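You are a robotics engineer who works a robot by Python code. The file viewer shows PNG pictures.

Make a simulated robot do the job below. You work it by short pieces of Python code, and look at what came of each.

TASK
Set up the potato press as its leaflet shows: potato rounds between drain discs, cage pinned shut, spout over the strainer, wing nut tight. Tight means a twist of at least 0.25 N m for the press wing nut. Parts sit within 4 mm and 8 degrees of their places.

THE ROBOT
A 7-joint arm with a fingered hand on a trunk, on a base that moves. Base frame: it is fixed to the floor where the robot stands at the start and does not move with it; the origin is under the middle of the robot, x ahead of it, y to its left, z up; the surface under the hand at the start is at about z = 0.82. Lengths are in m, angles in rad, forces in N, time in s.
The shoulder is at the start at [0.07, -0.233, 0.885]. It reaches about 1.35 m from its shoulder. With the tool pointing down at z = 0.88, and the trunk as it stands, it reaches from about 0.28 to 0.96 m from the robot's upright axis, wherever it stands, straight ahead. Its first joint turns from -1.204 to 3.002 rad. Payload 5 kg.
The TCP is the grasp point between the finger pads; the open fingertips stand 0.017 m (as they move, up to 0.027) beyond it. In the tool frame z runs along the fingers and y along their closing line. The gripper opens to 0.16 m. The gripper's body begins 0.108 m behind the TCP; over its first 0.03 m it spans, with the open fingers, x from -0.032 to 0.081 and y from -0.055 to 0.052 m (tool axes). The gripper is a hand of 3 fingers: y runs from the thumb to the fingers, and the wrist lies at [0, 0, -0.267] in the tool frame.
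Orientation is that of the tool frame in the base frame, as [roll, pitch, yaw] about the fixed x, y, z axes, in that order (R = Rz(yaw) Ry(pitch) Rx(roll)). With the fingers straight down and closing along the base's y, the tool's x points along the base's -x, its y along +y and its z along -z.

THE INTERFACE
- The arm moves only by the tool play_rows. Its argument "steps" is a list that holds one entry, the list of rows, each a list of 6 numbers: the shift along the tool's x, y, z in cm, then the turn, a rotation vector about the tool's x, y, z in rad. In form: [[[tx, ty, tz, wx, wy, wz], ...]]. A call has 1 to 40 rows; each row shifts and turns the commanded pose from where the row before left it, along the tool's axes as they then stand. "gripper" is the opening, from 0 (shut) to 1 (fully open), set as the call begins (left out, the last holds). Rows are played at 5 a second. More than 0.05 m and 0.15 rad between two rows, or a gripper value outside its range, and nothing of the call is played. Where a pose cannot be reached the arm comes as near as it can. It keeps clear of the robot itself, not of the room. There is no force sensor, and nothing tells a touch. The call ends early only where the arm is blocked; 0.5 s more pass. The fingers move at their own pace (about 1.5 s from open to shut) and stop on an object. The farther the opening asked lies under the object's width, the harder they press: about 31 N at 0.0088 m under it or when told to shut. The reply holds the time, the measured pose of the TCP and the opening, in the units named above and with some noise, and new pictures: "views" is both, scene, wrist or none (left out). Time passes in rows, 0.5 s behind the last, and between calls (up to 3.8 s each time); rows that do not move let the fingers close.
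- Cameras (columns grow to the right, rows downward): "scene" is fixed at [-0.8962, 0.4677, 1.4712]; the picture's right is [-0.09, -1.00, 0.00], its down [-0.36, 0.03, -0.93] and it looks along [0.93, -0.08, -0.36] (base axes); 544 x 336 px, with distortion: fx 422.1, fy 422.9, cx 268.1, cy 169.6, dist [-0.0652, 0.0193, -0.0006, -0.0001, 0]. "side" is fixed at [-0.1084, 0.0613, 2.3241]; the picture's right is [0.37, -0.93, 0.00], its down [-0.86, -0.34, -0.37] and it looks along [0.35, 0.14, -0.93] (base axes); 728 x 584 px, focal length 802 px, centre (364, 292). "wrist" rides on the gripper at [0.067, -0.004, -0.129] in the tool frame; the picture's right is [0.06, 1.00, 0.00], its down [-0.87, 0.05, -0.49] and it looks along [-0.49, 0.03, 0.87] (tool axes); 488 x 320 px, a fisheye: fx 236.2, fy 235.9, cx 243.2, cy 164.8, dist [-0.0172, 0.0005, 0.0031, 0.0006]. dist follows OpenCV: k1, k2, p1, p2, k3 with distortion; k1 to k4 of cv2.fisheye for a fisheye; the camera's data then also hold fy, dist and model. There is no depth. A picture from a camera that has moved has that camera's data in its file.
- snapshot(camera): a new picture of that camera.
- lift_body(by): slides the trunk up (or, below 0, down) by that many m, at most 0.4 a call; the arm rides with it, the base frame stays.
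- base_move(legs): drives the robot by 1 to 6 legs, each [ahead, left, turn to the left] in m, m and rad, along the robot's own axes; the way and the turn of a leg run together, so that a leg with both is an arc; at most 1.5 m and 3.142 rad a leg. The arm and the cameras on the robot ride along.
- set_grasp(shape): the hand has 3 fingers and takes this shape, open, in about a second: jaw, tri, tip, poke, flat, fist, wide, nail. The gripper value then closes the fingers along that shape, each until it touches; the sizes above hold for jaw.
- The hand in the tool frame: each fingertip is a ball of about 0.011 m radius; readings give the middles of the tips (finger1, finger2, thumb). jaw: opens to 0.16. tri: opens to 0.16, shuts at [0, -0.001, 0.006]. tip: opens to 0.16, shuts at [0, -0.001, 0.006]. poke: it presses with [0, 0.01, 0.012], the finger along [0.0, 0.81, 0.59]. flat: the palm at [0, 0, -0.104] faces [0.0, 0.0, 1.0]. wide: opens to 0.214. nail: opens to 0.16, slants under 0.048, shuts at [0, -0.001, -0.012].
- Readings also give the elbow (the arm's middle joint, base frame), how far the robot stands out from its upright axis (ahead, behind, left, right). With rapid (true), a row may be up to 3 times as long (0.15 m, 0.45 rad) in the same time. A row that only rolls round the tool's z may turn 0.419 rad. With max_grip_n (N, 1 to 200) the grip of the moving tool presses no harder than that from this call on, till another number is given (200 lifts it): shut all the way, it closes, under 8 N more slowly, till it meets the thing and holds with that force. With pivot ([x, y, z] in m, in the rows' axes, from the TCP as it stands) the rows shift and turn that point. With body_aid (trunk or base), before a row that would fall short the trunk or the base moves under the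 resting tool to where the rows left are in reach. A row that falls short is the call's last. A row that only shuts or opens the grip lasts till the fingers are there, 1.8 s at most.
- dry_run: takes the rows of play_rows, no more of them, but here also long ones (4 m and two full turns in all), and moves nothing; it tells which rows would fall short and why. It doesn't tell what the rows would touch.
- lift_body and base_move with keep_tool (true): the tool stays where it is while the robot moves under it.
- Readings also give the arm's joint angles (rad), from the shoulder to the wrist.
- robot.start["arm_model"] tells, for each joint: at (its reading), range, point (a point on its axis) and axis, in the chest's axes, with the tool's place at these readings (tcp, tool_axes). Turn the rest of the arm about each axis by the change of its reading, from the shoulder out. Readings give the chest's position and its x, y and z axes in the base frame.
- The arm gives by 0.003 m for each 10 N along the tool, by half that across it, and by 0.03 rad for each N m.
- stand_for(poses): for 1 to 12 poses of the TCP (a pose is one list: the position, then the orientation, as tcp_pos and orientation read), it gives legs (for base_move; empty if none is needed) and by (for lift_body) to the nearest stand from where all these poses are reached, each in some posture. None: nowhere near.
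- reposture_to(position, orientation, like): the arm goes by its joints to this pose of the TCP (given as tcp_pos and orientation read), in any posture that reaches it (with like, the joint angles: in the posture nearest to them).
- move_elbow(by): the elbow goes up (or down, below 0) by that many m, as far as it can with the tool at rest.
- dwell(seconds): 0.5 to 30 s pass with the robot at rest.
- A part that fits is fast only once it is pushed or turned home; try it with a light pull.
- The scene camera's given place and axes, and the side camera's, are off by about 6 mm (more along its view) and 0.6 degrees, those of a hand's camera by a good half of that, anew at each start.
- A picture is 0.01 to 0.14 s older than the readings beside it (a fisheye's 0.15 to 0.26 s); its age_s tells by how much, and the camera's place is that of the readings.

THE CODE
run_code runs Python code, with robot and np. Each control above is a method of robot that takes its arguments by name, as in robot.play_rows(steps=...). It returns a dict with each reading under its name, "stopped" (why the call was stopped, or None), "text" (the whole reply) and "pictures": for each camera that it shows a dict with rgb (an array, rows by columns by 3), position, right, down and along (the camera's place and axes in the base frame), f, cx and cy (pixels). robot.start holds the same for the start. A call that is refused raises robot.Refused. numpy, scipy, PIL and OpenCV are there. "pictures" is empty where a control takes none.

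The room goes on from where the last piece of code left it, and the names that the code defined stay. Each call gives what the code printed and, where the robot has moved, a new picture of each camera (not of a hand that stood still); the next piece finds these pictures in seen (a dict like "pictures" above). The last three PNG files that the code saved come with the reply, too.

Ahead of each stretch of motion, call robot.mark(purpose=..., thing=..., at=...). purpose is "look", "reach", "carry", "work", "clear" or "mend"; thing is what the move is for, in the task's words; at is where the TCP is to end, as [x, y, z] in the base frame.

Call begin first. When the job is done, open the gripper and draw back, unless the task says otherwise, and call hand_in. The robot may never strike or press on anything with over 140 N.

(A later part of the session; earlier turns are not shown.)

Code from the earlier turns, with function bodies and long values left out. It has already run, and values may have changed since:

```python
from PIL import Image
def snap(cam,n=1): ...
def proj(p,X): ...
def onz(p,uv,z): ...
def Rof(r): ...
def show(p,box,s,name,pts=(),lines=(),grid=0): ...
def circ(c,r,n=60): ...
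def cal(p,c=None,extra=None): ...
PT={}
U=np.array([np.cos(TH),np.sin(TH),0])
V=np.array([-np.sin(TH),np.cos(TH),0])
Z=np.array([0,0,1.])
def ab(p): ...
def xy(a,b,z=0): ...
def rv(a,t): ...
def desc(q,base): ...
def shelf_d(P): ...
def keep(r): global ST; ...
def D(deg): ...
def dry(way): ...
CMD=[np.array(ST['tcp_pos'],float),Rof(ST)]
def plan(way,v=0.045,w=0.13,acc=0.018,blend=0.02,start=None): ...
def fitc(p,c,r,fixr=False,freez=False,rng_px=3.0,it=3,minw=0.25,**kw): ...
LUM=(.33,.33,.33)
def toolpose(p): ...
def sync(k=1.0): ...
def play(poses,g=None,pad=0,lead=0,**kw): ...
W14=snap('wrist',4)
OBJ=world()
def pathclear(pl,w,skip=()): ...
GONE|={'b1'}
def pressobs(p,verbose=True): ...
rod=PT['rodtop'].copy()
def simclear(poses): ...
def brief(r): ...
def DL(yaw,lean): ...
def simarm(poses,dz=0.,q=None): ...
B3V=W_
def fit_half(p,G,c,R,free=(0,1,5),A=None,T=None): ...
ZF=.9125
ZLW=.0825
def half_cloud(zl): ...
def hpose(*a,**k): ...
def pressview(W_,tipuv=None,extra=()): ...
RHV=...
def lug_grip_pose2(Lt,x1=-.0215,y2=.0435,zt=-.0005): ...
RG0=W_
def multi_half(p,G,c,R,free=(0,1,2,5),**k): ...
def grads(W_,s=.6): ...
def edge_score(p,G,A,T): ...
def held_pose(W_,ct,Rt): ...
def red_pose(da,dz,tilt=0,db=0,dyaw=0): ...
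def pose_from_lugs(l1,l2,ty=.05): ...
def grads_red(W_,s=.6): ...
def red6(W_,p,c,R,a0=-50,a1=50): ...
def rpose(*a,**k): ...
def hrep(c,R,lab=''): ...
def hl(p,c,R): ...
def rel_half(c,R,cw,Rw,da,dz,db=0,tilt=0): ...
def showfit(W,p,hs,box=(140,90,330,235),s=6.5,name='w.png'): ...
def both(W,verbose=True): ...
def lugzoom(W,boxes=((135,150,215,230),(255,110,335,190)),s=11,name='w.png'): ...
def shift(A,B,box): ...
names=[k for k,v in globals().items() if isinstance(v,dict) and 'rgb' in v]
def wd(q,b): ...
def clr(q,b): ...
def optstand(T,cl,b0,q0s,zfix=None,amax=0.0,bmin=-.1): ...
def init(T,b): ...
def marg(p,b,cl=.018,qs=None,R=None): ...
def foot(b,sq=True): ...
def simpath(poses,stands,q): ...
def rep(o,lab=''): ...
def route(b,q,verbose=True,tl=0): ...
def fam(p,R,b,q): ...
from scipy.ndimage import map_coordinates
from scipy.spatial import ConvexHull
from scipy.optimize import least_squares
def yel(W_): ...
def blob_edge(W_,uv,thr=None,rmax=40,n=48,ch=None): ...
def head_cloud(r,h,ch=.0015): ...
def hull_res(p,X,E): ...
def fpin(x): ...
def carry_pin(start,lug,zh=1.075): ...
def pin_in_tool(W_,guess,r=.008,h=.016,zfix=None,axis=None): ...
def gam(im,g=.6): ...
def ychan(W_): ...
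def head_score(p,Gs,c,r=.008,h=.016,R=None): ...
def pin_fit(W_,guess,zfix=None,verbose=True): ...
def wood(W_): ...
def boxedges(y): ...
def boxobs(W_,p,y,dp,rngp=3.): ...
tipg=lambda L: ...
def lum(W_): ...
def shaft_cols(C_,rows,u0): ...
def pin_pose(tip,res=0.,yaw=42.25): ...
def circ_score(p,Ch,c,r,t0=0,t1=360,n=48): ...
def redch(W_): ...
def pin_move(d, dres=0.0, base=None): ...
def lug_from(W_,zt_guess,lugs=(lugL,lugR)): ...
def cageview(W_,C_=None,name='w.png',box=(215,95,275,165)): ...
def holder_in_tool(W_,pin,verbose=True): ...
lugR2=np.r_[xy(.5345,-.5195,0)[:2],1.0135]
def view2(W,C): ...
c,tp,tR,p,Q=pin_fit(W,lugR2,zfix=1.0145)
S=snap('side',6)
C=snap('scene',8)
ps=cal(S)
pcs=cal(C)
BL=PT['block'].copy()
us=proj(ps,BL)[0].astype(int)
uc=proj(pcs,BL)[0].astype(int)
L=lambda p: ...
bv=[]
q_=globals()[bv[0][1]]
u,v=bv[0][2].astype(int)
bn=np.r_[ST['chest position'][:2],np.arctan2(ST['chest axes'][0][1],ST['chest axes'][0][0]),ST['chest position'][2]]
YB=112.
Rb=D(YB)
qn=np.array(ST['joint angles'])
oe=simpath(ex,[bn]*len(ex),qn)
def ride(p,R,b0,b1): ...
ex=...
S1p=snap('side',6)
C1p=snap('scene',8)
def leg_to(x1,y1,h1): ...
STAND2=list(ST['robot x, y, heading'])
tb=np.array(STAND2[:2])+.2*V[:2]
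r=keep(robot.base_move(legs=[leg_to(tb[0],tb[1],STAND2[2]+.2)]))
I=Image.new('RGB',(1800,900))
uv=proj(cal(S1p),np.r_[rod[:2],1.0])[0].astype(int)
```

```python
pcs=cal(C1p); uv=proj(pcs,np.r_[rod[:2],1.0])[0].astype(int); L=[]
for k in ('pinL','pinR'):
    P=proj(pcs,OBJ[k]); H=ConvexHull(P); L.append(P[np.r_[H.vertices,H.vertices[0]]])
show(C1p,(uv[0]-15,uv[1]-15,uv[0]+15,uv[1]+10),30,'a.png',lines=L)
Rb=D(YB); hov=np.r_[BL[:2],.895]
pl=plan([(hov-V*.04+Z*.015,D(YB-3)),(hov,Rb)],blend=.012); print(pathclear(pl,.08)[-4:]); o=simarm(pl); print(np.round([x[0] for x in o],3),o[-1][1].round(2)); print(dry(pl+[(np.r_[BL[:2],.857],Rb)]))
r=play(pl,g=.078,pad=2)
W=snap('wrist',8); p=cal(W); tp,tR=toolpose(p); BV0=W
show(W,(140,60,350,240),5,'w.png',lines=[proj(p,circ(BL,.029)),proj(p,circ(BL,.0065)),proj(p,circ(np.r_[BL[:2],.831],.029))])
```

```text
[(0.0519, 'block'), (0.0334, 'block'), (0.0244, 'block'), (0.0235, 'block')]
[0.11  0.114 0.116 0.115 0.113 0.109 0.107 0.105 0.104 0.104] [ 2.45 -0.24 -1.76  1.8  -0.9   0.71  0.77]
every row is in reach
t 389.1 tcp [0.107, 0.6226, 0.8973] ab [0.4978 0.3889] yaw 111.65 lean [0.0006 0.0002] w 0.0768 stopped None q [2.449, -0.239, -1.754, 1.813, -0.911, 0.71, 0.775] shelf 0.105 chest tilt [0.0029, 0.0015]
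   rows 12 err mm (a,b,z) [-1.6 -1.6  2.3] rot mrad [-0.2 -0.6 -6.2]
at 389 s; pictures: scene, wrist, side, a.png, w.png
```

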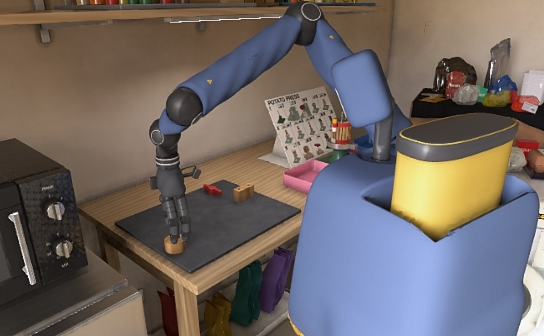

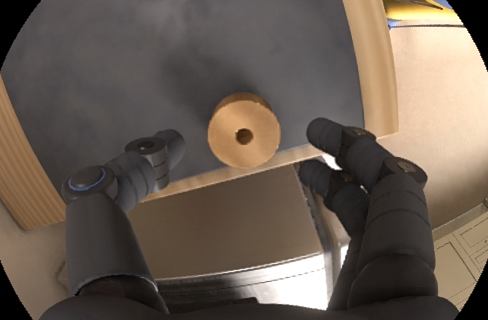

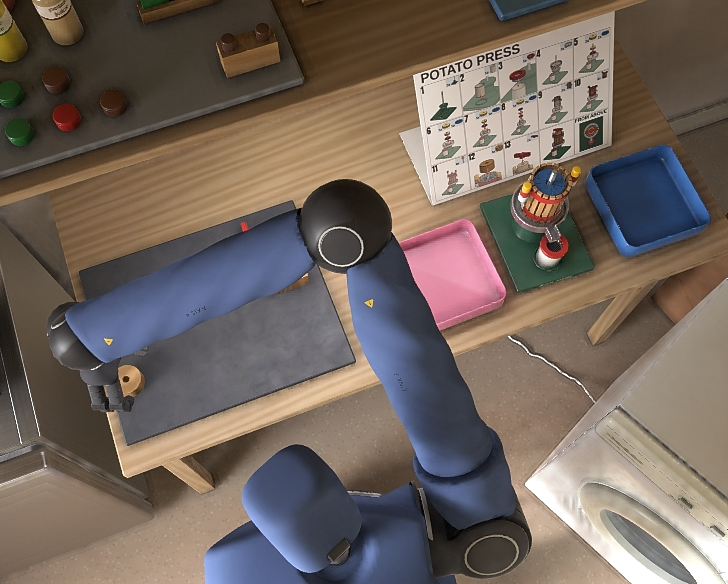

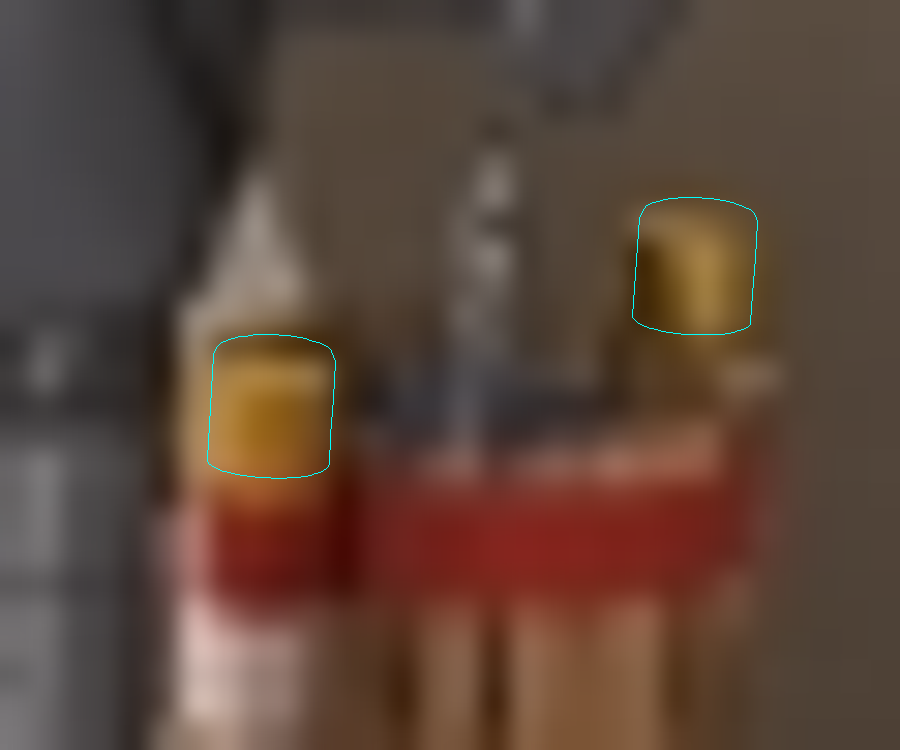

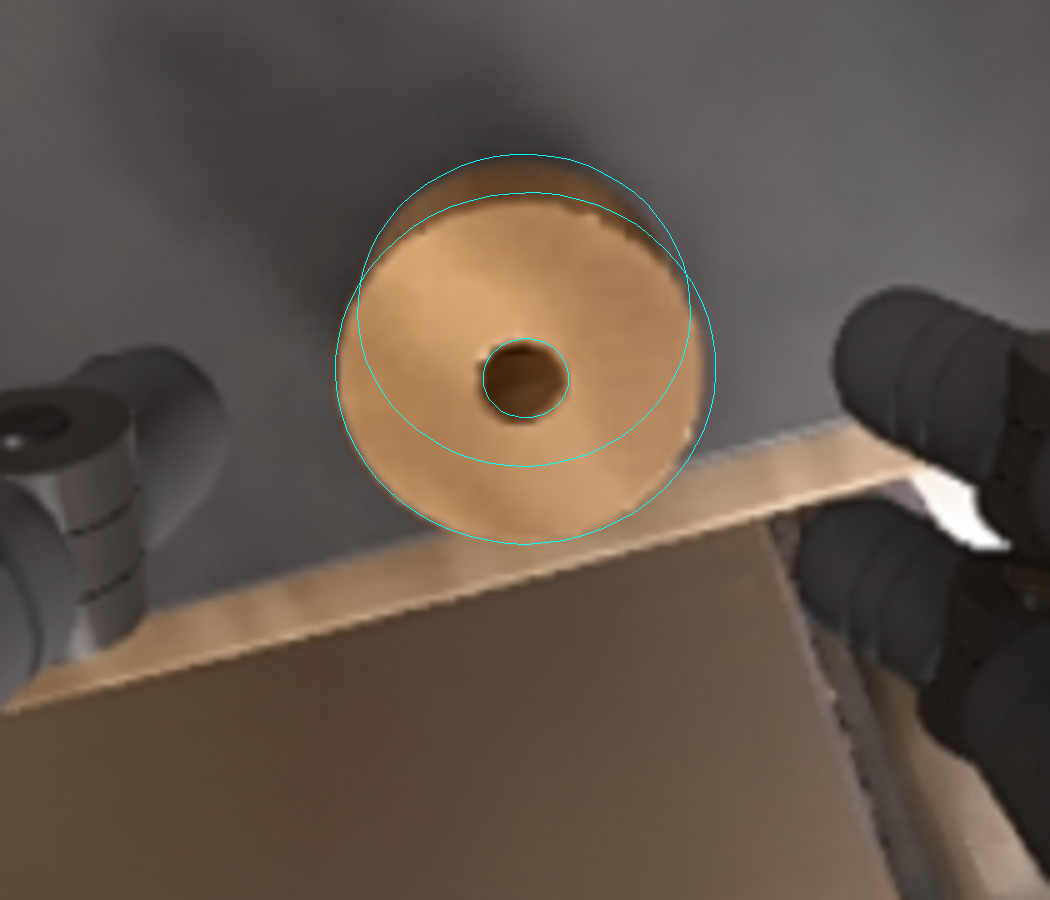

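```python
def cyl_edges(W_,p,c,R_,h,rngp=3.,n=72):
    Ch=wood(W_); X=np.concatenate([circ(c,R_),circ(c-Z*h,R_)]); P=proj(p,X); H=ConvexHull(P); Q=P[np.r_[H.vertices,H.vertices[0]]]
    s=np.r_[0,np.cumsum(np.linalg.norm(np.diff(Q,axis=0),axis=1))]; t=np.linspace(0,s[-1],n,endpoint=False); f=lambda tt:np.c_[np.interp(tt%s[-1],s,Q[:,0]),np.interp(tt%s[-1],s,Q[:,1])]
    A=f(t); T=f(t+2)-f(t-2); N=np.c_[T[:,1],-T[:,0]]; N/=np.linalg.norm(N,axis=1)[:,None]; N*=np.sign(((A-A.mean(0))*N).sum(1))[:,None]; out=[]
    for q,nn in zip(A,N):
        ss=np.arange(-rngp-2,rngp+2.01,.1); val=map_coordinates(Ch,[q[1]+ss*nn[1],q[0]+ss*nn[0]],order=3); g=-(val[10:]-val[:-10]); sm_=ss[5:-5]; k=np.argmax(g*(np.abs(sm_)<=rngp))
        if g[k]>5 and val[-1]<8 and val[0]>15: out.append(q+nn*sm_[k])
    return np.array(out)
def blk_cloud(R_,h,ch=.001):
    t=np.linspace(0,2*np.pi,120,endpoint=False); c=np.c_[np.cos(t),np.sin(t),0*t]
    return np.concatenate([c*(R_-ch),c*R_-[0,0,ch],c*R_-[0,0,h-ch],c*(R_-ch)-[0,0,h]])
VB=[BV0,RG0,RHV,B3V,W14]; PB=[cal(w) for w in VB]; EB=[cyl_edges(w,p_,BL,.0285,.029) for w,p_ in zip(VB,PB)]
HB=[]
for w,p_ in zip(VB,PB):
    cc,rr,md,n,E=fitc(p_,BL,.0063,chan=LUM,sign=1,rng_px=3,n=32); HB.append((proj(p_,cc)[0],rr,md,n)); 
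print([len(e) for e in EB],[(round(h[1],4),round(h[2],2),h[3]) for h in HB])
def fb(x):
    r=[x[5:]/.0012,[(x[2]-x[4]-.831)/.001]]
    for j,(p_,E) in enumerate(zip(PB,EB)):
        c=x[:3]+x[5+3*j:8+3*j]; r.append(np.tanh(hull_res(p_,c+blk_cloud(x[3],x[4]),E)/.7)*.7/.6)
        if HB[j][3]>20: r.append((proj(p_,c)[0]-HB[j][0])/.4)
    return np.concatenate(r)
s=least_squares(fb,np.r_[BL,.0285,.029,np.zeros(15)],x_scale=.001); xb=s.x; print(xb[:5].round(4),(xb[5:].reshape(-1,3)*1000).round(1),np.sqrt(np.mean(s.fun**2)))
BR,BH=xb[3],xb[4]; top=xb[:3]+xb[5:8]; print('top in tool',(1000*tR.T@(top-tp)).round(1))
d=top-(tp+tR@np.array([0,.001,-.0025]))
pl=plan([(CMD[0]+d*[1,1,.4],CMD[1]),(CMD[0]+d,CMD[1])],v=.02,acc=.009,blend=.003); print(pathclear(pl,.078))
r=play(pl,pad=2)
def blk_in_tool(W_,guess=np.array([0,.001,-.0025]),verbose=True):
    p=cal(W_); tp,tR=toolpose(p); c=tp+tR@guess
    for it in range(2):
        cc,rr,md,n,E=fitc(p,c,.0063,chan=LUM,sign=1,rng_px=4,n=32); huv=proj(p,cc)[0]; E=cyl_edges(W_,p,cc,BR,BH,4-2*it)
        f=lambda x:np.r_[np.tanh(hull_res(p,x+blk_cloud(BR,BH),E)/.7)*.7/.6,(proj(p,x)[0]-huv)/.4]
        c=least_squares(f,cc,x_scale=.001).x
    h=tR.T@(c-tp)
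    if verbose: print('block top in tool',(h*1000).round(1),'hole r',round(rr,4),len(E),'hole px',huv.round(2),'z',c[2].round(4))
    return h,p,c
W=snap('wrist',8); BV1=W; h,p,c=blk_in_tool(W)
show(W,(140,60,350,240),5,'w.png',lines=[proj(p,circ(c,BR)),proj(p,circ(c,.0063)),proj(p,circ(c-Z*BH,BR))])
```

```text
[53, 27, 30, 57, 21] [(np.float64(0.0067), 0.26, 25), (np.float64(0.0066), 0.12, 31), (np.float64(0.0063), 0.13, 32), (np.float64(0.0067), 0.14, 25), (np.float64(0.0061), 0.15, 32)]
[0.1079 0.6253 0.8599 0.0279 0.0301] [[-0.2  0.2  0.7]
 [-1.   0.8  0.4]
 [-1.2  0.2  0. ]
 [ 1.4 -1.   0.4]
 [ 0.9 -0.2 -3.2]] 0.47667732761615794
top in tool [-3.1 -0.4 36.7]
[(0.0178, 'block'), (0.0096, 'block'), (0.0083, 'block'), (0.0083, 'block')]
t 390.3 tcp [0.1069, 0.6266, 0.8558] ab [0.5004 0.3919] yaw 111.65 lean [0.0002 0.0011] w 0.0768 stopped None q [2.398, -0.265, -1.777, 1.826, -0.901, 0.644, 0.791] shelf 0.091 chest tilt [0.0028, 0.0017]
   rows 6 err mm (a,b,z) [-1.4 -1.   0. ] rot mrad [ 0.7 -0.9 -6.2]
block top in tool [ 1.3  1.7 -3.4] hole r 0.0066 51 hole px [248.65 155.52] z 0.8606
at 390 s; pictures: scene, wrist, side, w.png
```

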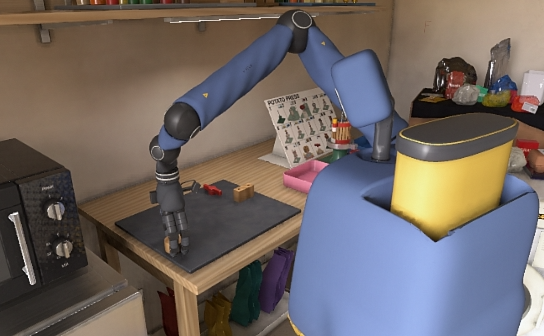

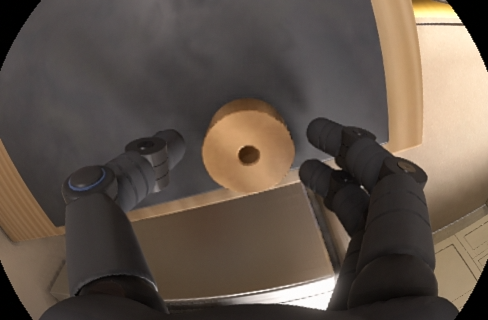

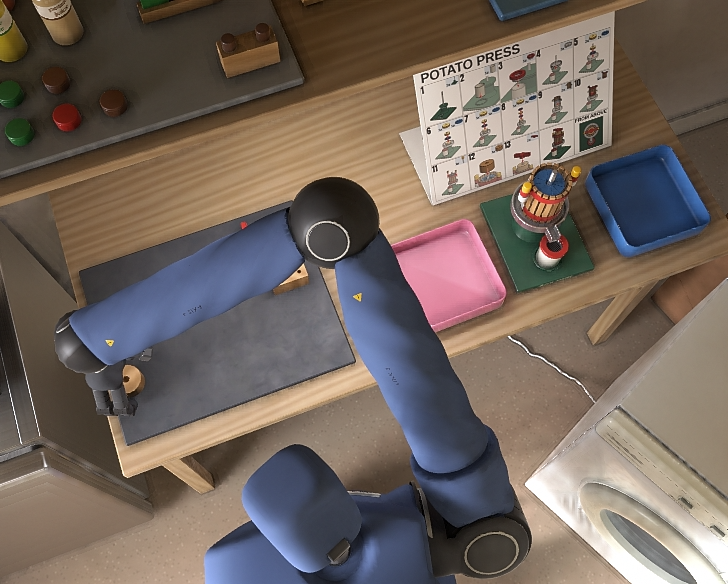

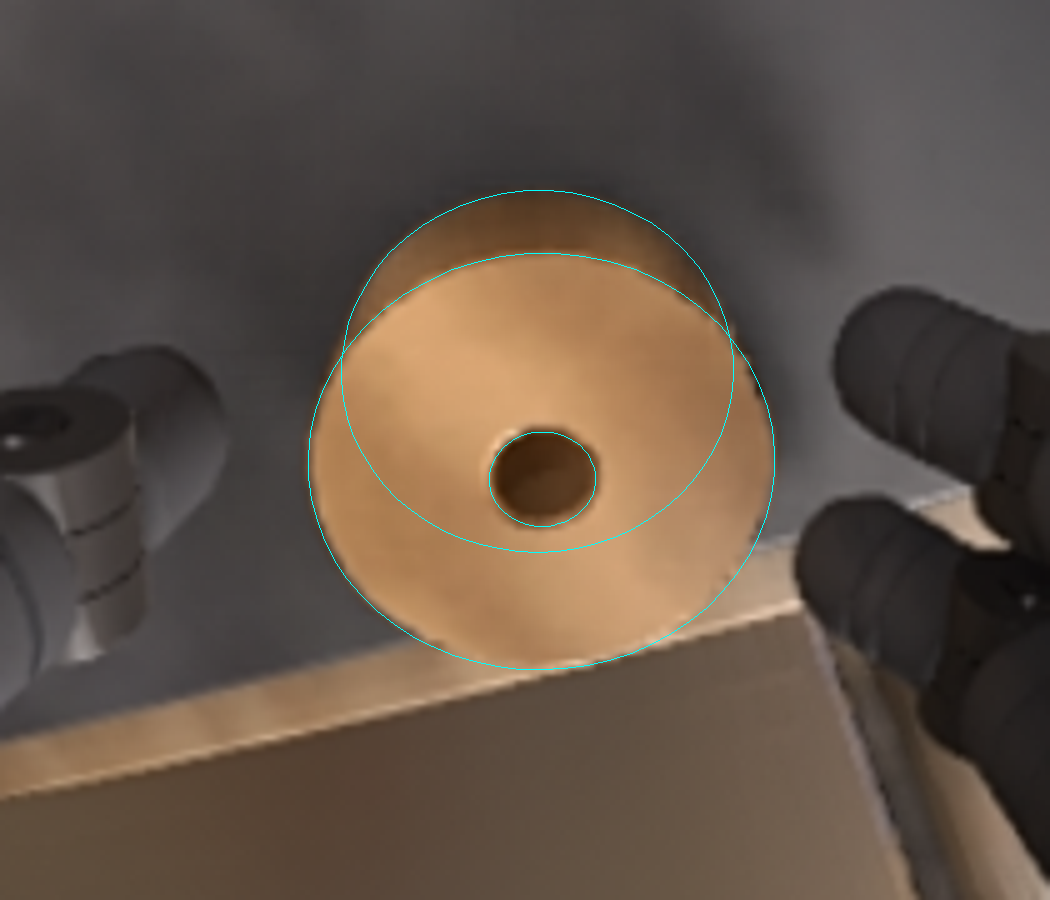

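```python
r=play([],g=0,pad=3,max_grip_n=8); print(ST['fingertips'])
W=snap('wrist',6); h0,p,c=blk_in_tool(W,h); BV2=W
robot.mark(purpose='carry',thing='press block',at=[float(rod[0]),float(rod[1]),1.04])
r=play([(CMD[0]+Z*z,CMD[1]) for z in (.004,.012,.018)],pad=1); print(ST['fingertips'])
W=snap('wrist',6); h1,p,c=blk_in_tool(W,h0); BV3=W
show(W,(140,60,350,240),5,'w.png',lines=[proj(p,circ(c,BR)),proj(p,circ(c,.0063)),proj(p,circ(c-Z*BH,BR))])
```

```text
t 392.2 tcp [0.107, 0.6267, 0.8559] ab [0.5006 0.392 ] yaw 111.65 lean [0.0002 0.0011] w 0.048 stopped None q [2.398, -0.265, -1.777, 1.826, -0.901, 0.644, 0.789] shelf 0.091 chest tilt [0.0028, 0.0017]
   rows 3 err mm (a,b,z) [-1.3 -1.   0.1] rot mrad [ 0.7 -0.9 -6.2]
[[0.0153, 0.0354, 0.006], [-0.0154, 0.0339, 0.0057], [0.0002, -0.0348, 0.0045]]
block top in tool [ 1.1  1.8 -3.9] hole r 0.0067 55 hole px [248.8 156.4] z 0.8612
t 393.3 tcp [0.1069, 0.6287, 0.8739] ab [0.5018 0.3935] yaw 111.65 lean [0.0009 0.0047] w 0.0483 stopped None q [2.424, -0.257, -1.77, 1.815, -0.899, 0.675, 0.784] shelf 0.098 chest tilt [0.0028, 0.0016]
   rows 4 err mm (a,b,z) [-0.   0.6  0.1] rot mrad [ 2.8 -3.8 -6.2]
[[0.0153, 0.0354, 0.006], [-0.0154, 0.0339, 0.0057], [0.0002, -0.0348, 0.0045]]
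block top in tool [ 1.2  1.7 -4.1] hole r 0.0066 49 hole px [248.64 156.91] z 0.88
at 393 s; pictures: scene, wrist, side, w.png
```

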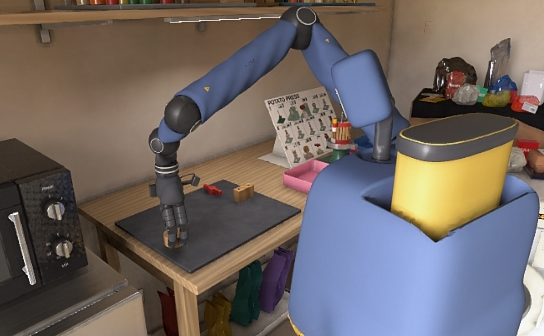

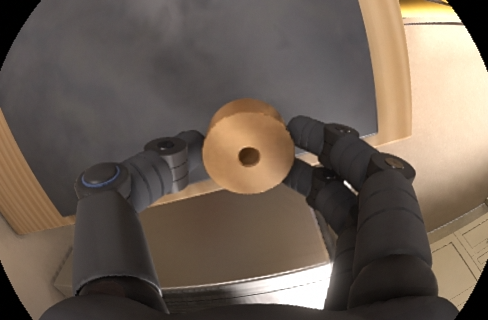

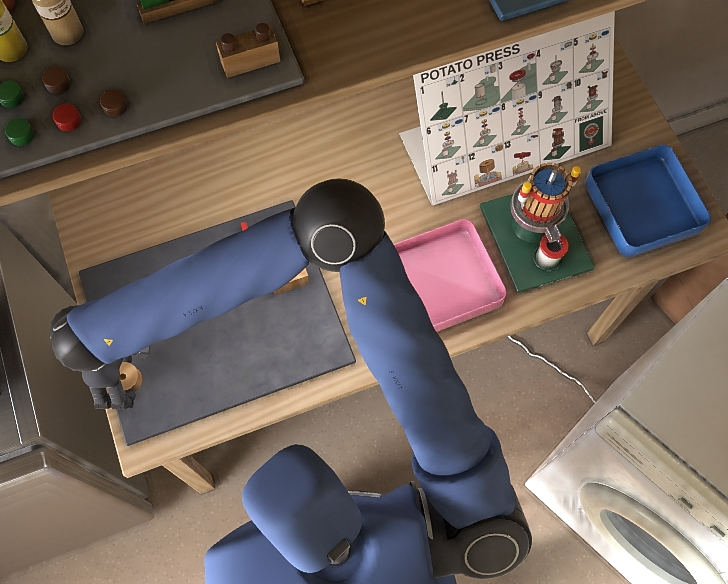

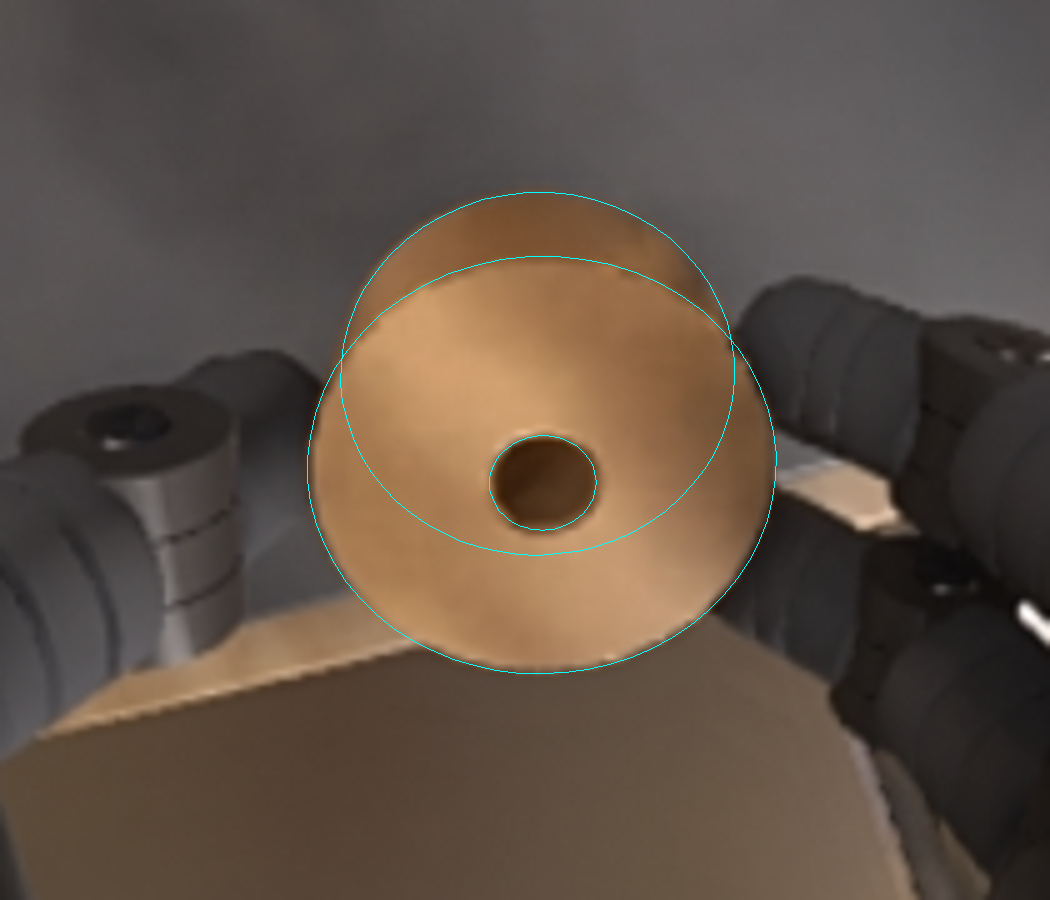

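```python
GONE.add('block'); HBk=h1.copy()
def stand_now(): return np.r_[ST['chest position'][:2],np.arctan2(ST['chest axes'][0][1],ST['chest axes'][0][0]),ST['chest position'][2]]
b1=stand_now(); qn=np.array(ST['joint angles'])
plx=plan([(xy(.5,.34,.905),D(YB+1)),(xy(.496,.05,.99),D(YB+11))],blend=.015)
ox=simpath(plx,[b1]*len(plx),qn); rep(ox,'carry1')
NUT=np.r_[PT['nut'][:2],0]
for dv,da,dth in ((0,0,0),(0,0,.06),(-.02,0.02,0),(0,.025,.04),(0,.025,0),(.02,.025,0)):
    b=bn+np.r_[(dv*V+da*U)[:2],dth,0]; st=ride(*plx[-1],b1,b)
    pl=plan([(xy(.51,-.36,1.08),D(YB)),(np.r_[rod[:2],1.081],D(YB))],start=st); o=simpath(pl,[b]*len(pl),ox[-1][1]); print((dv,da,dth),ab(b[:2]).round(3)); rep(o,'   block')
    F=fam(*pl[-1],b,o[-1][1]); F=[f for f in F if f[2][2]>-2.45]; qh=min(F,key=lambda f:f[2][2])[2]
    print('   raised',round(float(shelf_d(wd(qh,b)[4])[0]-.069),3),qh.round(2))
    pl2=plan([(xy(.5,-.33,1.03),D(90)),(xy(.6,-.1,.92),D(60)),(NUT+[0,0,.885],D(42)),(NUT+[0,0,.856],D(42))],start=pl[-1])
    for q_ in (o[-1][1],qh): o2=simpath(pl2,[b]*len(pl2),q_); rep(o2[3:],'   nut  ')
```

```text
carry1 clr 0.1 end 0.105 marg 0.18 err 0.0 q [ 2.61  0.34 -1.96  2.16 -0.97  0.8   0.23]
(0, 0, 0) [-0.001 -0.069]
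   block clr 0.015 end 0.015 marg 0.24 err 0.0 q [ 2.73  0.4  -2.33  1.84 -1.15  0.94 -0.42]
   raised 0.026 [ 2.79  0.35 -2.44  1.86 -0.99  0.98 -0.36]
   nut   clr 0.069 end 0.096 marg 0.02 err 0.0 q [ 2.26 -0.38 -1.87  1.41 -1.08  0.72  1.44]
   nut   clr 0.069 end 0.093 marg 0.02 err 0.0 q [ 2.3  -0.39 -1.92  1.43 -1.    0.76  1.49]
(0, 0, 0.06) [-0.001 -0.069]
   block clr 0.015 end 0.015 marg 0.21 err 0.0 q [ 2.75  0.46 -2.35  1.87 -1.19  0.93 -0.41]
   raised 0.024 [ 2.8   0.42 -2.43  1.88 -1.08  0.96 -0.38]
   nut   clr 0.069 end 0.088 marg 0.08 err 0.0 q [ 2.25 -0.32 -1.9   1.45 -1.08  0.71  1.48]
   nut   clr 0.069 end 0.086 marg 0.08 err 0.0 q [ 2.28 -0.33 -1.93  1.46 -1.02  0.73  1.5 ]
(-0.02, 0.02, 0) [ 0.019 -0.089]
   block clr 0.015 end 0.015 marg 0.22 err 0.0 q [ 2.74  0.42 -2.29  1.9  -1.15  0.94 -0.36]
   raised 0.03 [ 2.84  0.35 -2.45  1.92 -0.93  0.99 -0.29]
   nut   clr 0.069 end 0.087 marg 0.01 err 0.0 q [ 2.28 -0.39 -1.85  1.44 -1.06  0.72  1.5 ]
   nut   clr 0.068 end 0.083 marg 0.0 err 0.0004 q [ 2.34 -0.4  -1.92  1.46 -0.94  0.77  1.57]
(0, 0.025, 0.04) [ 0.024 -0.069]
   block clr 0.015 end 0.015 marg 0.2 err 0.0 q [ 2.77  0.48 -2.33  1.92 -1.19  0.93 -0.4 ]
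   raised 0.025 [ 2.83  0.43 -2.43  1.93 -1.06  0.96 -0.36]
   nut   clr 0.063 end 0.075 marg 0.08 err 0.0 q [ 2.27 -0.32 -1.87  1.51 -1.05  0.69  1.52]
   nut   clr 0.062 end 0.073 marg 0.08 err 0.0 q [ 2.31 -0.32 -1.91  1.52 -0.98  0.73  1.56]
(0, 0.025, 0) [ 0.024 -0.069]
   block clr 0.015 end 0.015 marg 0.22 err 0.0 q [ 2.75  0.44 -2.31  1.9  -1.16  0.93 -0.4 ]
   raised 0.026 [ 2.82  0.38 -2.43  1.91 -1.01  0.98 -0.35]
   nut   clr 0.067 end 0.081 marg 0.05 err 0.0 q [ 2.28 -0.35 -1.85  1.49 -1.06  0.7   1.5 ]
   nut   clr 0.065 end 0.078 marg 0.04 err 0.0 q [ 2.33 -0.36 -1.9   1.5  -0.97  0.74  1.55]
(0.02, 0.025, 0) [ 0.024 -0.049]
   block clr 0.015 end 0.015 marg 0.21 err 0.0 q [ 2.75  0.45 -2.34  1.88 -1.18  0.93 -0.45]
   raised 0.023 [ 2.81  0.4  -2.44  1.89 -1.05  0.97 -0.41]
   nut   clr 0.067 end 0.08 marg 0.08 err 0.0 q [ 2.27 -0.32 -1.86  1.52 -1.06  0.69  1.5 ]
   nut   clr 0.065 end 0.077 marg 0.07 err 0.0 q [ 2.31 -0.33 -1.9   1.53 -0.98  0.72  1.53]
at 393 s; pictures: none, as the robot has not moved
```

```python
plx=plan([(xy(.5,.34,.905),D(YB+1)),(xy(.496,.05,.99),D(YB+8))],blend=.015,acc=.014)
r=play(plx)
r=keep(robot.base_move(legs=[leg_to(STAND2[0],STAND2[1],STAND2[2]+.05)])); brief(r); print(r['robot x, y, heading'],r['elbow'])
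CMD[0],CMD[1]=np.array(ST['tcp_pos']),Rof(ST); sync(1.)
W=snap('wrist',6); h2,p,c=blk_in_tool(W,HBk)
def blk_pose(c_bot,R): return np.array(c_bot)-R@(h2+[0,0,BH]),R
Rk=DL(YB,1.0); ctr=blk_pose(np.r_[rod[:2],1.0545],Rk); pre=(ctr[0]-Rk[:,0]*.040*[1,1,0]-U*.02,Rk)
pl=plan([(xy(.505,-.33,1.07),D(YB)),(pre[0]+V*.03-U*.005,Rk),pre],blend=.012,acc=.014); o=simarm(pl+[ctr]); print(np.round([x[0] for x in o],3),[round(float(shelf_d(x[2][4])[0]-.069),3) for x in o[-3:]],o[-1][1].round(2)); print(ab(pre[0]),pathclear(pl,.05)[-4:])
```

```text
t 395.9 tcp [0.3349, 0.3704, 0.9901] ab [0.4969 0.049 ] yaw 119.72 lean [-0.0036 -0.0009] w 0.0484 stopped None q [2.615, 0.335, -1.951, 2.155, -0.981, 0.806, 0.291] shelf 0.106 chest tilt [0.0039, -0.0006]
   rows 11 err mm (a,b,z) [ 0.9 -1.   0.1] rot mrad [ 1.7  3.3 -4.8]
t 397.9 tcp [0.5021, 0.1622, 0.9919] ab [ 0.4807 -0.2175] yaw 111.82 lean [-0.0004 -0.0034] w 0.0484 stopped None q [2.615, 0.333, -1.953, 2.152, -0.983, 0.808, 0.29] shelf 0.118 chest tilt [0.004, -0.0014]
[0.0408, -0.0417, 0.368] [0.511, -0.2743, 1.4612]
block top in tool [ 1.   1.5 -4.2] hole r 0.0067 16 hole px [248.16 156.6 ] z 0.9964
[0.111 0.096 0.073 0.049 0.033 0.025 0.021 0.02  0.017] [0.039, 0.035, 0.024] [ 2.76  0.47 -2.35  1.88 -1.19  0.91 -0.41]
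[ 0.5314 -0.4338] [(0.0486, 'pinL'), (0.0371, 'pinL'), (0.037, 'pinL'), (0.0314, 'rod')]
at 398 s; pictures: scene, wrist, side
```

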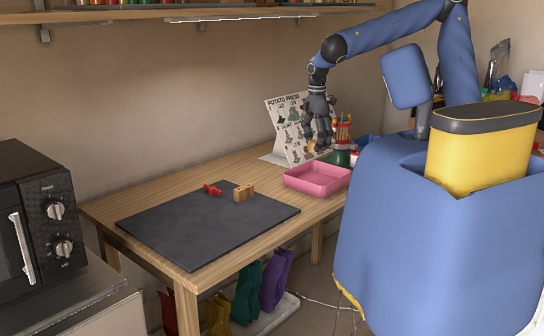

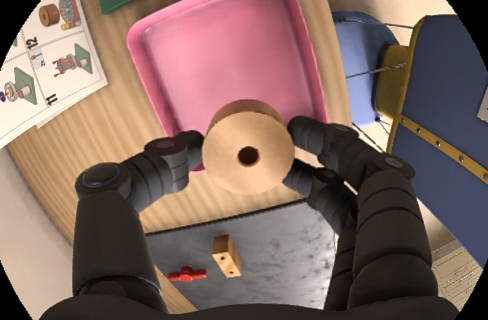

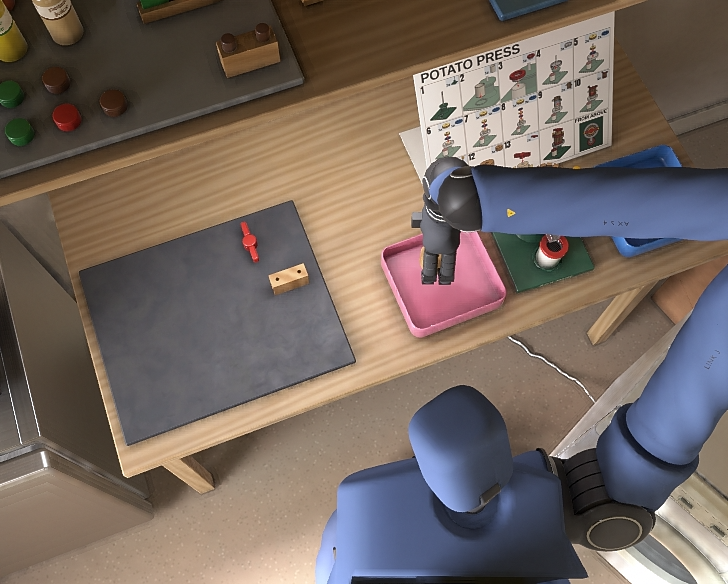

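```python
r=play(pl,pad=2)
W=snap('wrist',10); p=cal(W); tp,tR=toolpose(p); BH0=W
cc,rr,md,n,E=fitc(p,tp+tR@h2,.0063,chan=LUM,sign=1,rng_px=4,n=32); print('hole px',proj(p,cc)[0])
G=grads(W); c,R,sc=fit_half(p,G,np.r_[rod[:2],ZF+ZLW+.001],rv(Z,np.radians(221.5)),(0,1,2,5)); hrep(c,R,'red'); print(sc)
uv=proj(p,rod)[0].astype(int); print(rod,uv)
I=Image.new('RGB',(1800,900)); I.paste(gam(show(W,(160,20,340,200),5,None)),(0,0)); I.paste(gam(show(W,(uv[0]-22,uv[1]-25,uv[0]+23,uv[1]+20),20,None,pts=proj(p,[rod]),grid=5)),(900,0)); I.save('w.png')
```

```text
t 400.0 tcp [0.684, 0.0348, 1.0801] ab [ 0.5297 -0.4341] yaw 111.88 lean [0.0111 0.0088] w 0.0484 stopped None q [2.723, 0.489, -2.224, 1.916, -1.25, 0.895, -0.344] shelf 0.021 chest tilt [0.0042, -0.0018]
   rows 10 err mm (a,b,z) [-1.7 -0.3 -0.3] rot mrad [-0.9  3.3 -2.2]
hole px [248.141  156.5382]
red centre-rod mm [-0.7 -0.2  3.7] head 40.56 axis ab [0. 0.]
0.4023678942637355
[0.7141 0.0113 1.0486] [219  89]
at 400 s; pictures: scene, wrist, side, w.png
```

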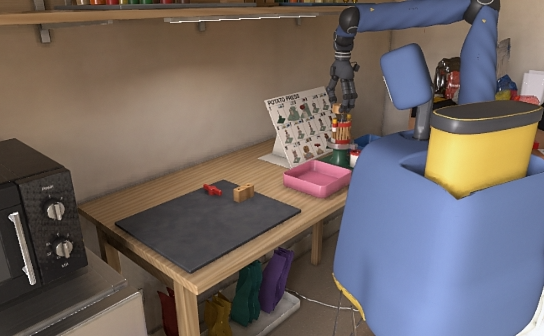

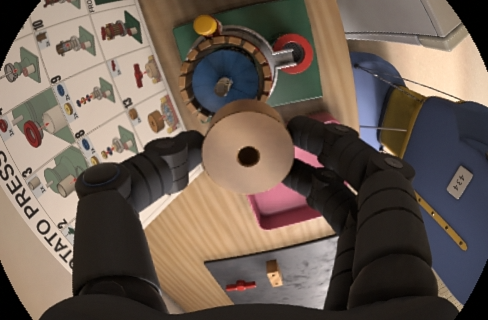

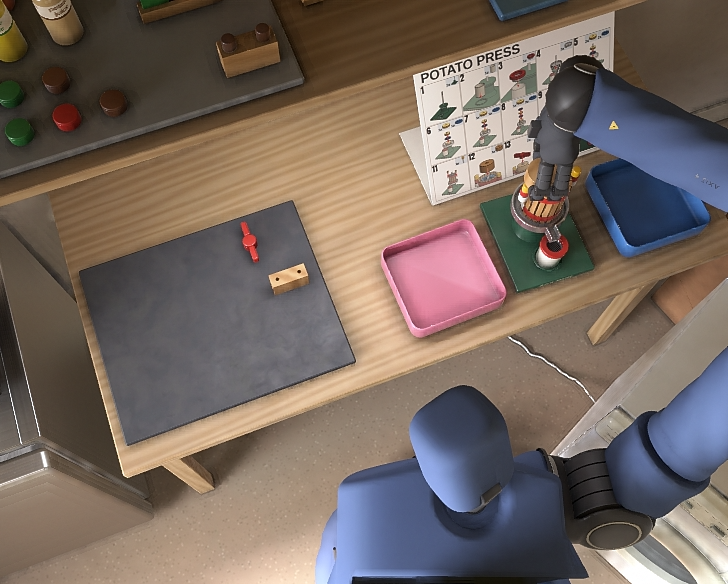

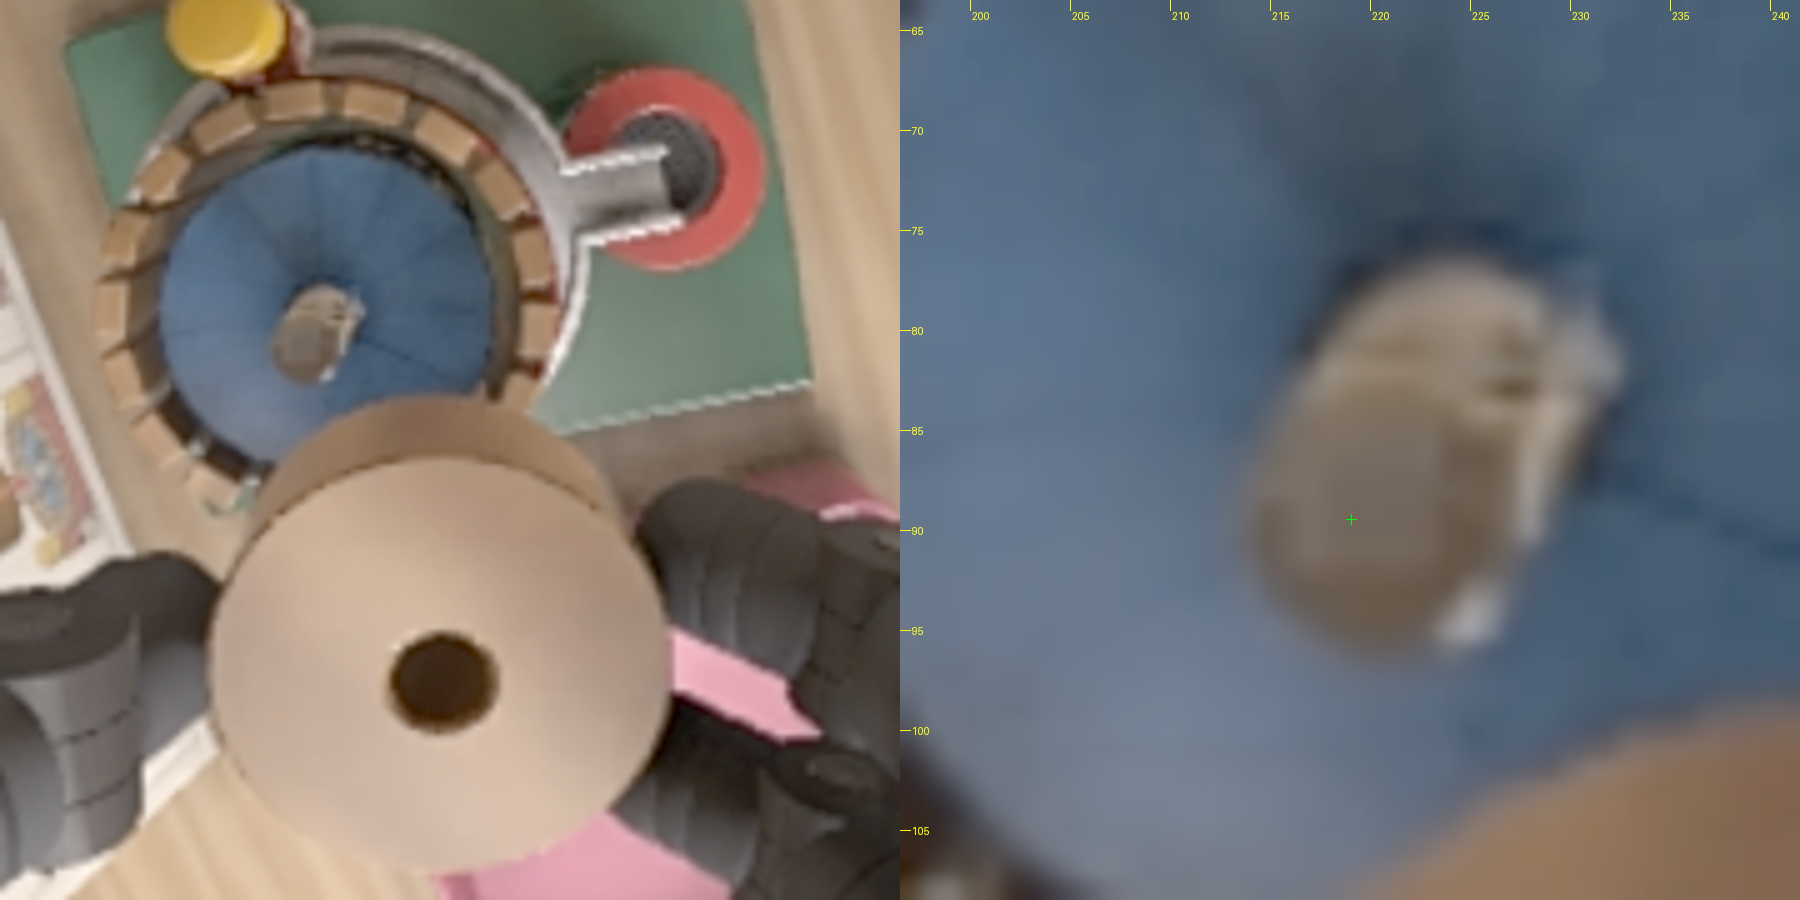

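```python
tipw=np.ravel(onz(p,np.array([220.9,89.2]),1.0490)); print(ab(tipw),'cage centre - rod',(1000*ab(c-tipw)).round(1))
bot=tp+tR@(h2+[0,0,BH]); d=tipw-bot; d[2]=.001; print((1000*np.r_[ab(d),bot[2]-1.050]).round(1))
offc=R.T@(tipw-c)
pl=plan([(CMD[0]+d,CMD[1])],v=.025,acc=.01); o=simarm(pl); print(np.round([x[0] for x in o],3),[round(float(shelf_d(x[2][4])[0]-.069),3) for x in o])
pinpx0=None
if min(x[0] for x in o)>.011: r=play(pl,pad=2)
W=snap('wrist',10); C=snap('scene',12); p=cal(W); tp,tR=toolpose(p); BH1=W
cR0=pin_fit(BH0,lugR2,zfix=1.0145)[0]; cR1=pin_fit(W,lugR2,zfix=1.0145)[0]
bot=tp+tR@(h2+[0,0,BH]); print('hole - rod by reading',(1000*np.r_[ab(bot-tipw),bot[2]-1.05]).round(1),'by pin head',(1000*ab(bot-(tipw+cR1-cR0))).round(1))
o0=pressobs(cal(BH0)); o1=pressobs(p)
uv=proj(cal(C),np.r_[rod[:2],1.04])[0].astype(int)
I=Image.new('RGB',(1800,900)); I.paste(gam(show(W,(160,40,340,220),5,None)),(0,0)); I.paste(show(C,(uv[0]-22,uv[1]-22,uv[0]+23,uv[1]+23),20,None),(900,0)); I.save('w.png')
```

```text
[ 0.5349 -0.4716] cage centre - rod [ 0.6 -0.4]
[  7.5 -36.9   5.2]
[0.018 0.016 0.015] [0.03, 0.023, 0.02]
t 401.1 tcp [0.7169, 0.0129, 1.0802] ab [ 0.5393 -0.4725] yaw 111.88 lean [0.0111 0.0088] w 0.0484 stopped None q [2.719, 0.503, -2.274, 1.874, -1.276, 0.885, -0.435] shelf 0.016 chest tilt [0.0044, -0.0019]
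   rows 5 err mm (a,b,z) [ 0.4 -1.8 -1.2] rot mrad [-0.9  3.3 -2.2]
head base [ 0.7452 -0.0264  1.0145] ab [ 0.5339 -0.5206] in tool [ 79.5 -33.9  66.7] score 0.116
head base [ 0.7462 -0.0262  1.0145] ab [ 0.5347 -0.5211] in tool [ 47.8 -12.1  65.2] score 0.17
hole - rod by reading [ 2.7 -0.9  3.9] by pin head [ 1.9 -0.4]
pan [0.7138 0.0124 0.9246] 0.41 33
str [ 0.651  -0.0414  0.893 ] 0.19 55
pan [0.714  0.0124 0.9246] 0.19 31
str [ 0.6517 -0.041   0.893 ] 0.2 57
at 401 s; pictures: scene, wrist, side, w.png
```

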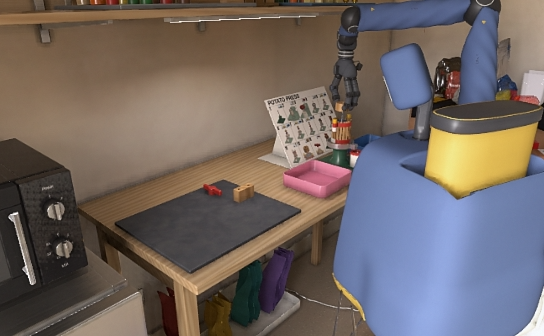

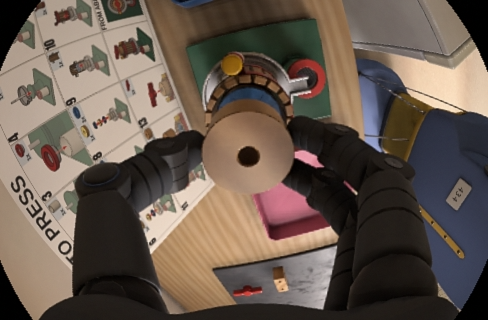

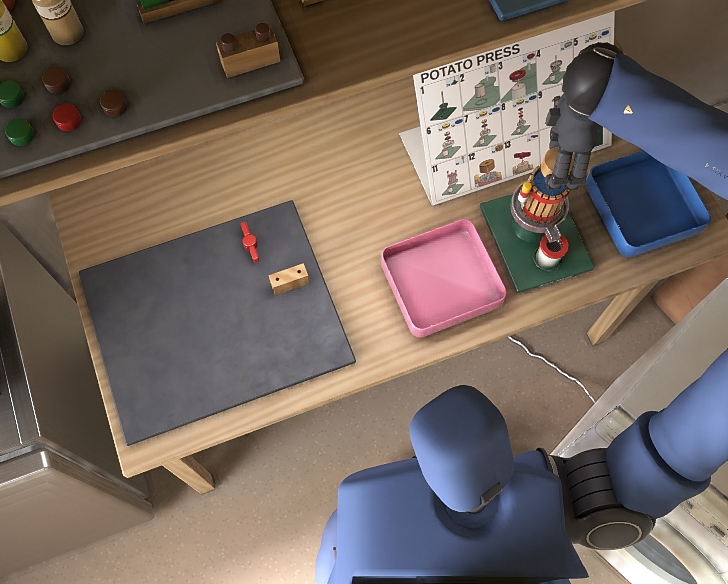

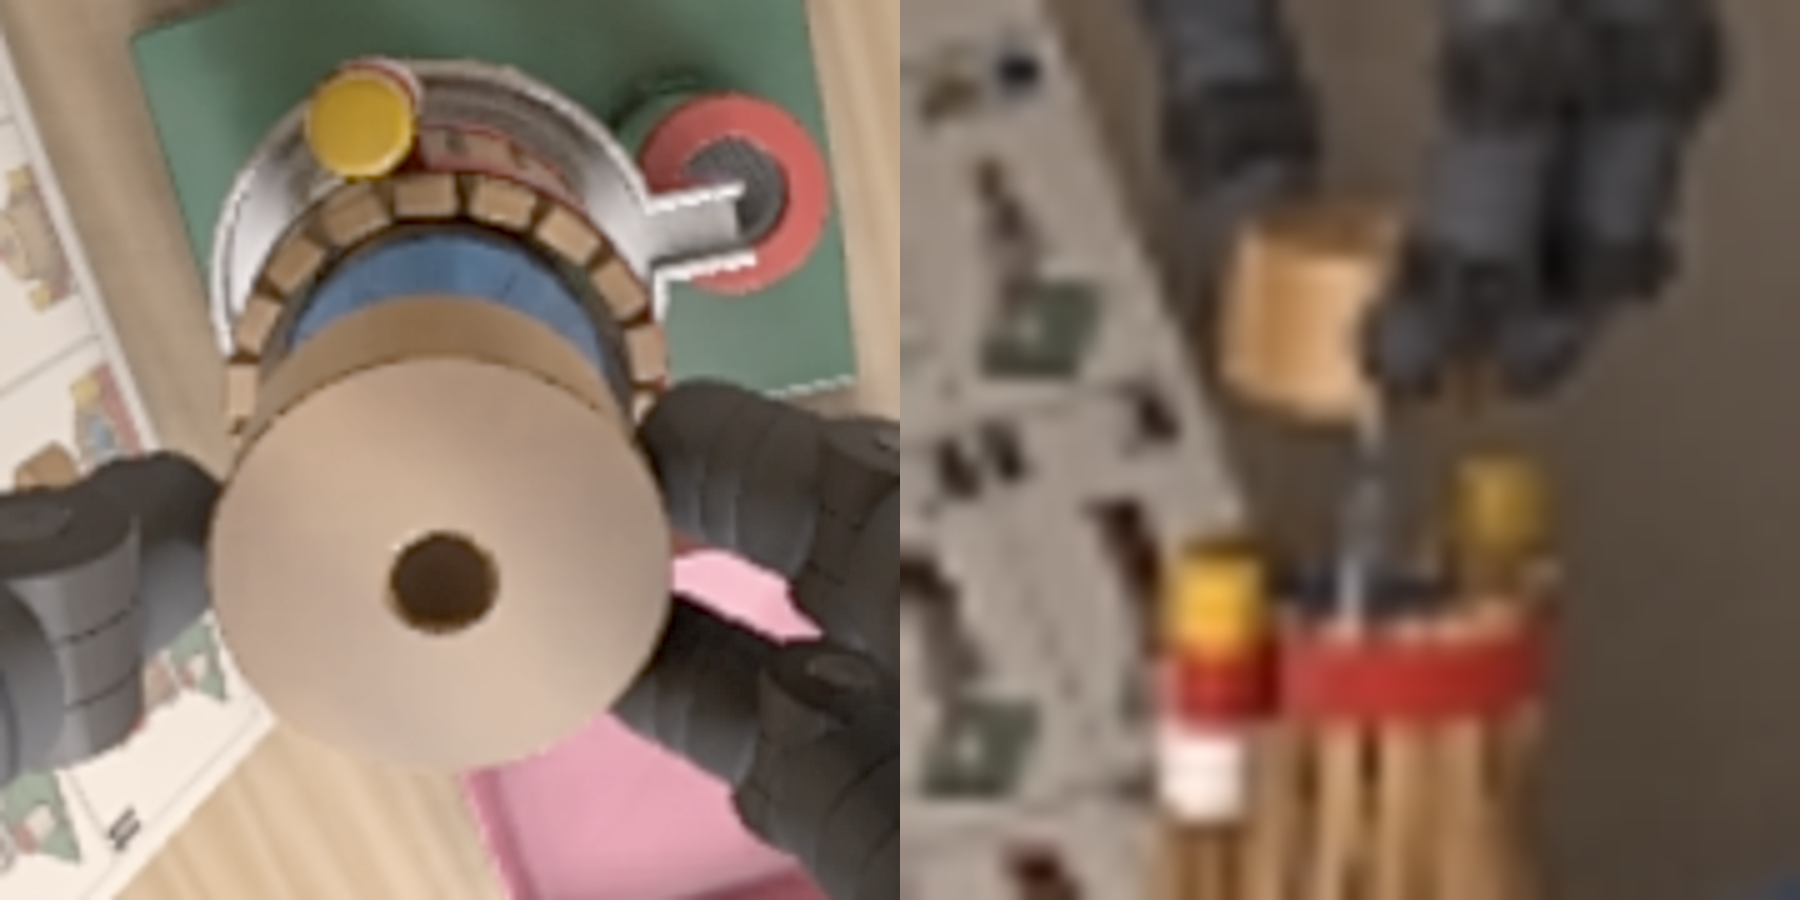

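```python
d=-.0020*U+.0006*V
def blk_move(d,dl=0.):
    m=h2+[0,0,BH]; t=CMD[0]+CMD[1]@m+d; R=rv(V,-np.radians(dl))@CMD[1]; return t-R@m,R
pl=[blk_move(d-Z*z,dl) for z,dl in ((.001,0),(.004,0),(.008,-.1),(.014,-.3))]; print(simclear(pl)[0])
r=play(pl,pad=2)
W=snap('wrist',10); C=snap('scene',12); p=cal(W); tp,tR=toolpose(p); BH2=W
cc,rr,md,n,E=fitc(p,tp+tR@h2,.0063,chan=LUM,sign=1,rng_px=4,n=32); print('hole px',proj(p,cc)[0])
cR1=pin_fit(W,lugR2,zfix=1.0145)[0]; bot=tp+tR@(h2+[0,0,BH]); print('hole - rod by reading',(1000*np.r_[ab(bot-tipw),bot[2]-1.05]).round(1),'by pin head',(1000*ab(bot-(tipw+cR1-cR0))).round(1))
I=Image.new('RGB',(1800,900)); I.paste(gam(show(W,(160,40,340,220),5,None)),(0,0)); I.paste(show(C,(uv[0]-22,uv[1]-22,uv[0]+23,uv[1]+23),20,None),(900,0)); I.save('w.png')
```

```text
[0.017 0.02  0.023 0.024]
t 402.6 tcp [0.7136, 0.0129, 1.067] ab [ 0.5369 -0.4703] yaw 111.88 lean [0.0134 0.0086] w 0.0484 stopped None q [2.712, 0.51, -2.274, 1.902, -1.25, 0.866, -0.4] shelf 0.027 chest tilt [0.0044, -0.002]
   rows 6 err mm (a,b,z) [-0.1 -0.2 -0.4] rot mrad [-2.6 -3.4 -2.2]
hole px [248.3649 156.2991]
head base [ 0.7457 -0.0266  1.0145] ab [ 0.5341 -0.5211] in tool [ 49.8 -14.6  52.1] score 0.146
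hole - rod by reading [ 0.6  1.9 -9.3] by pin head [0.4 2.4]
at 403 s; pictures: scene, wrist, side, w.png
```

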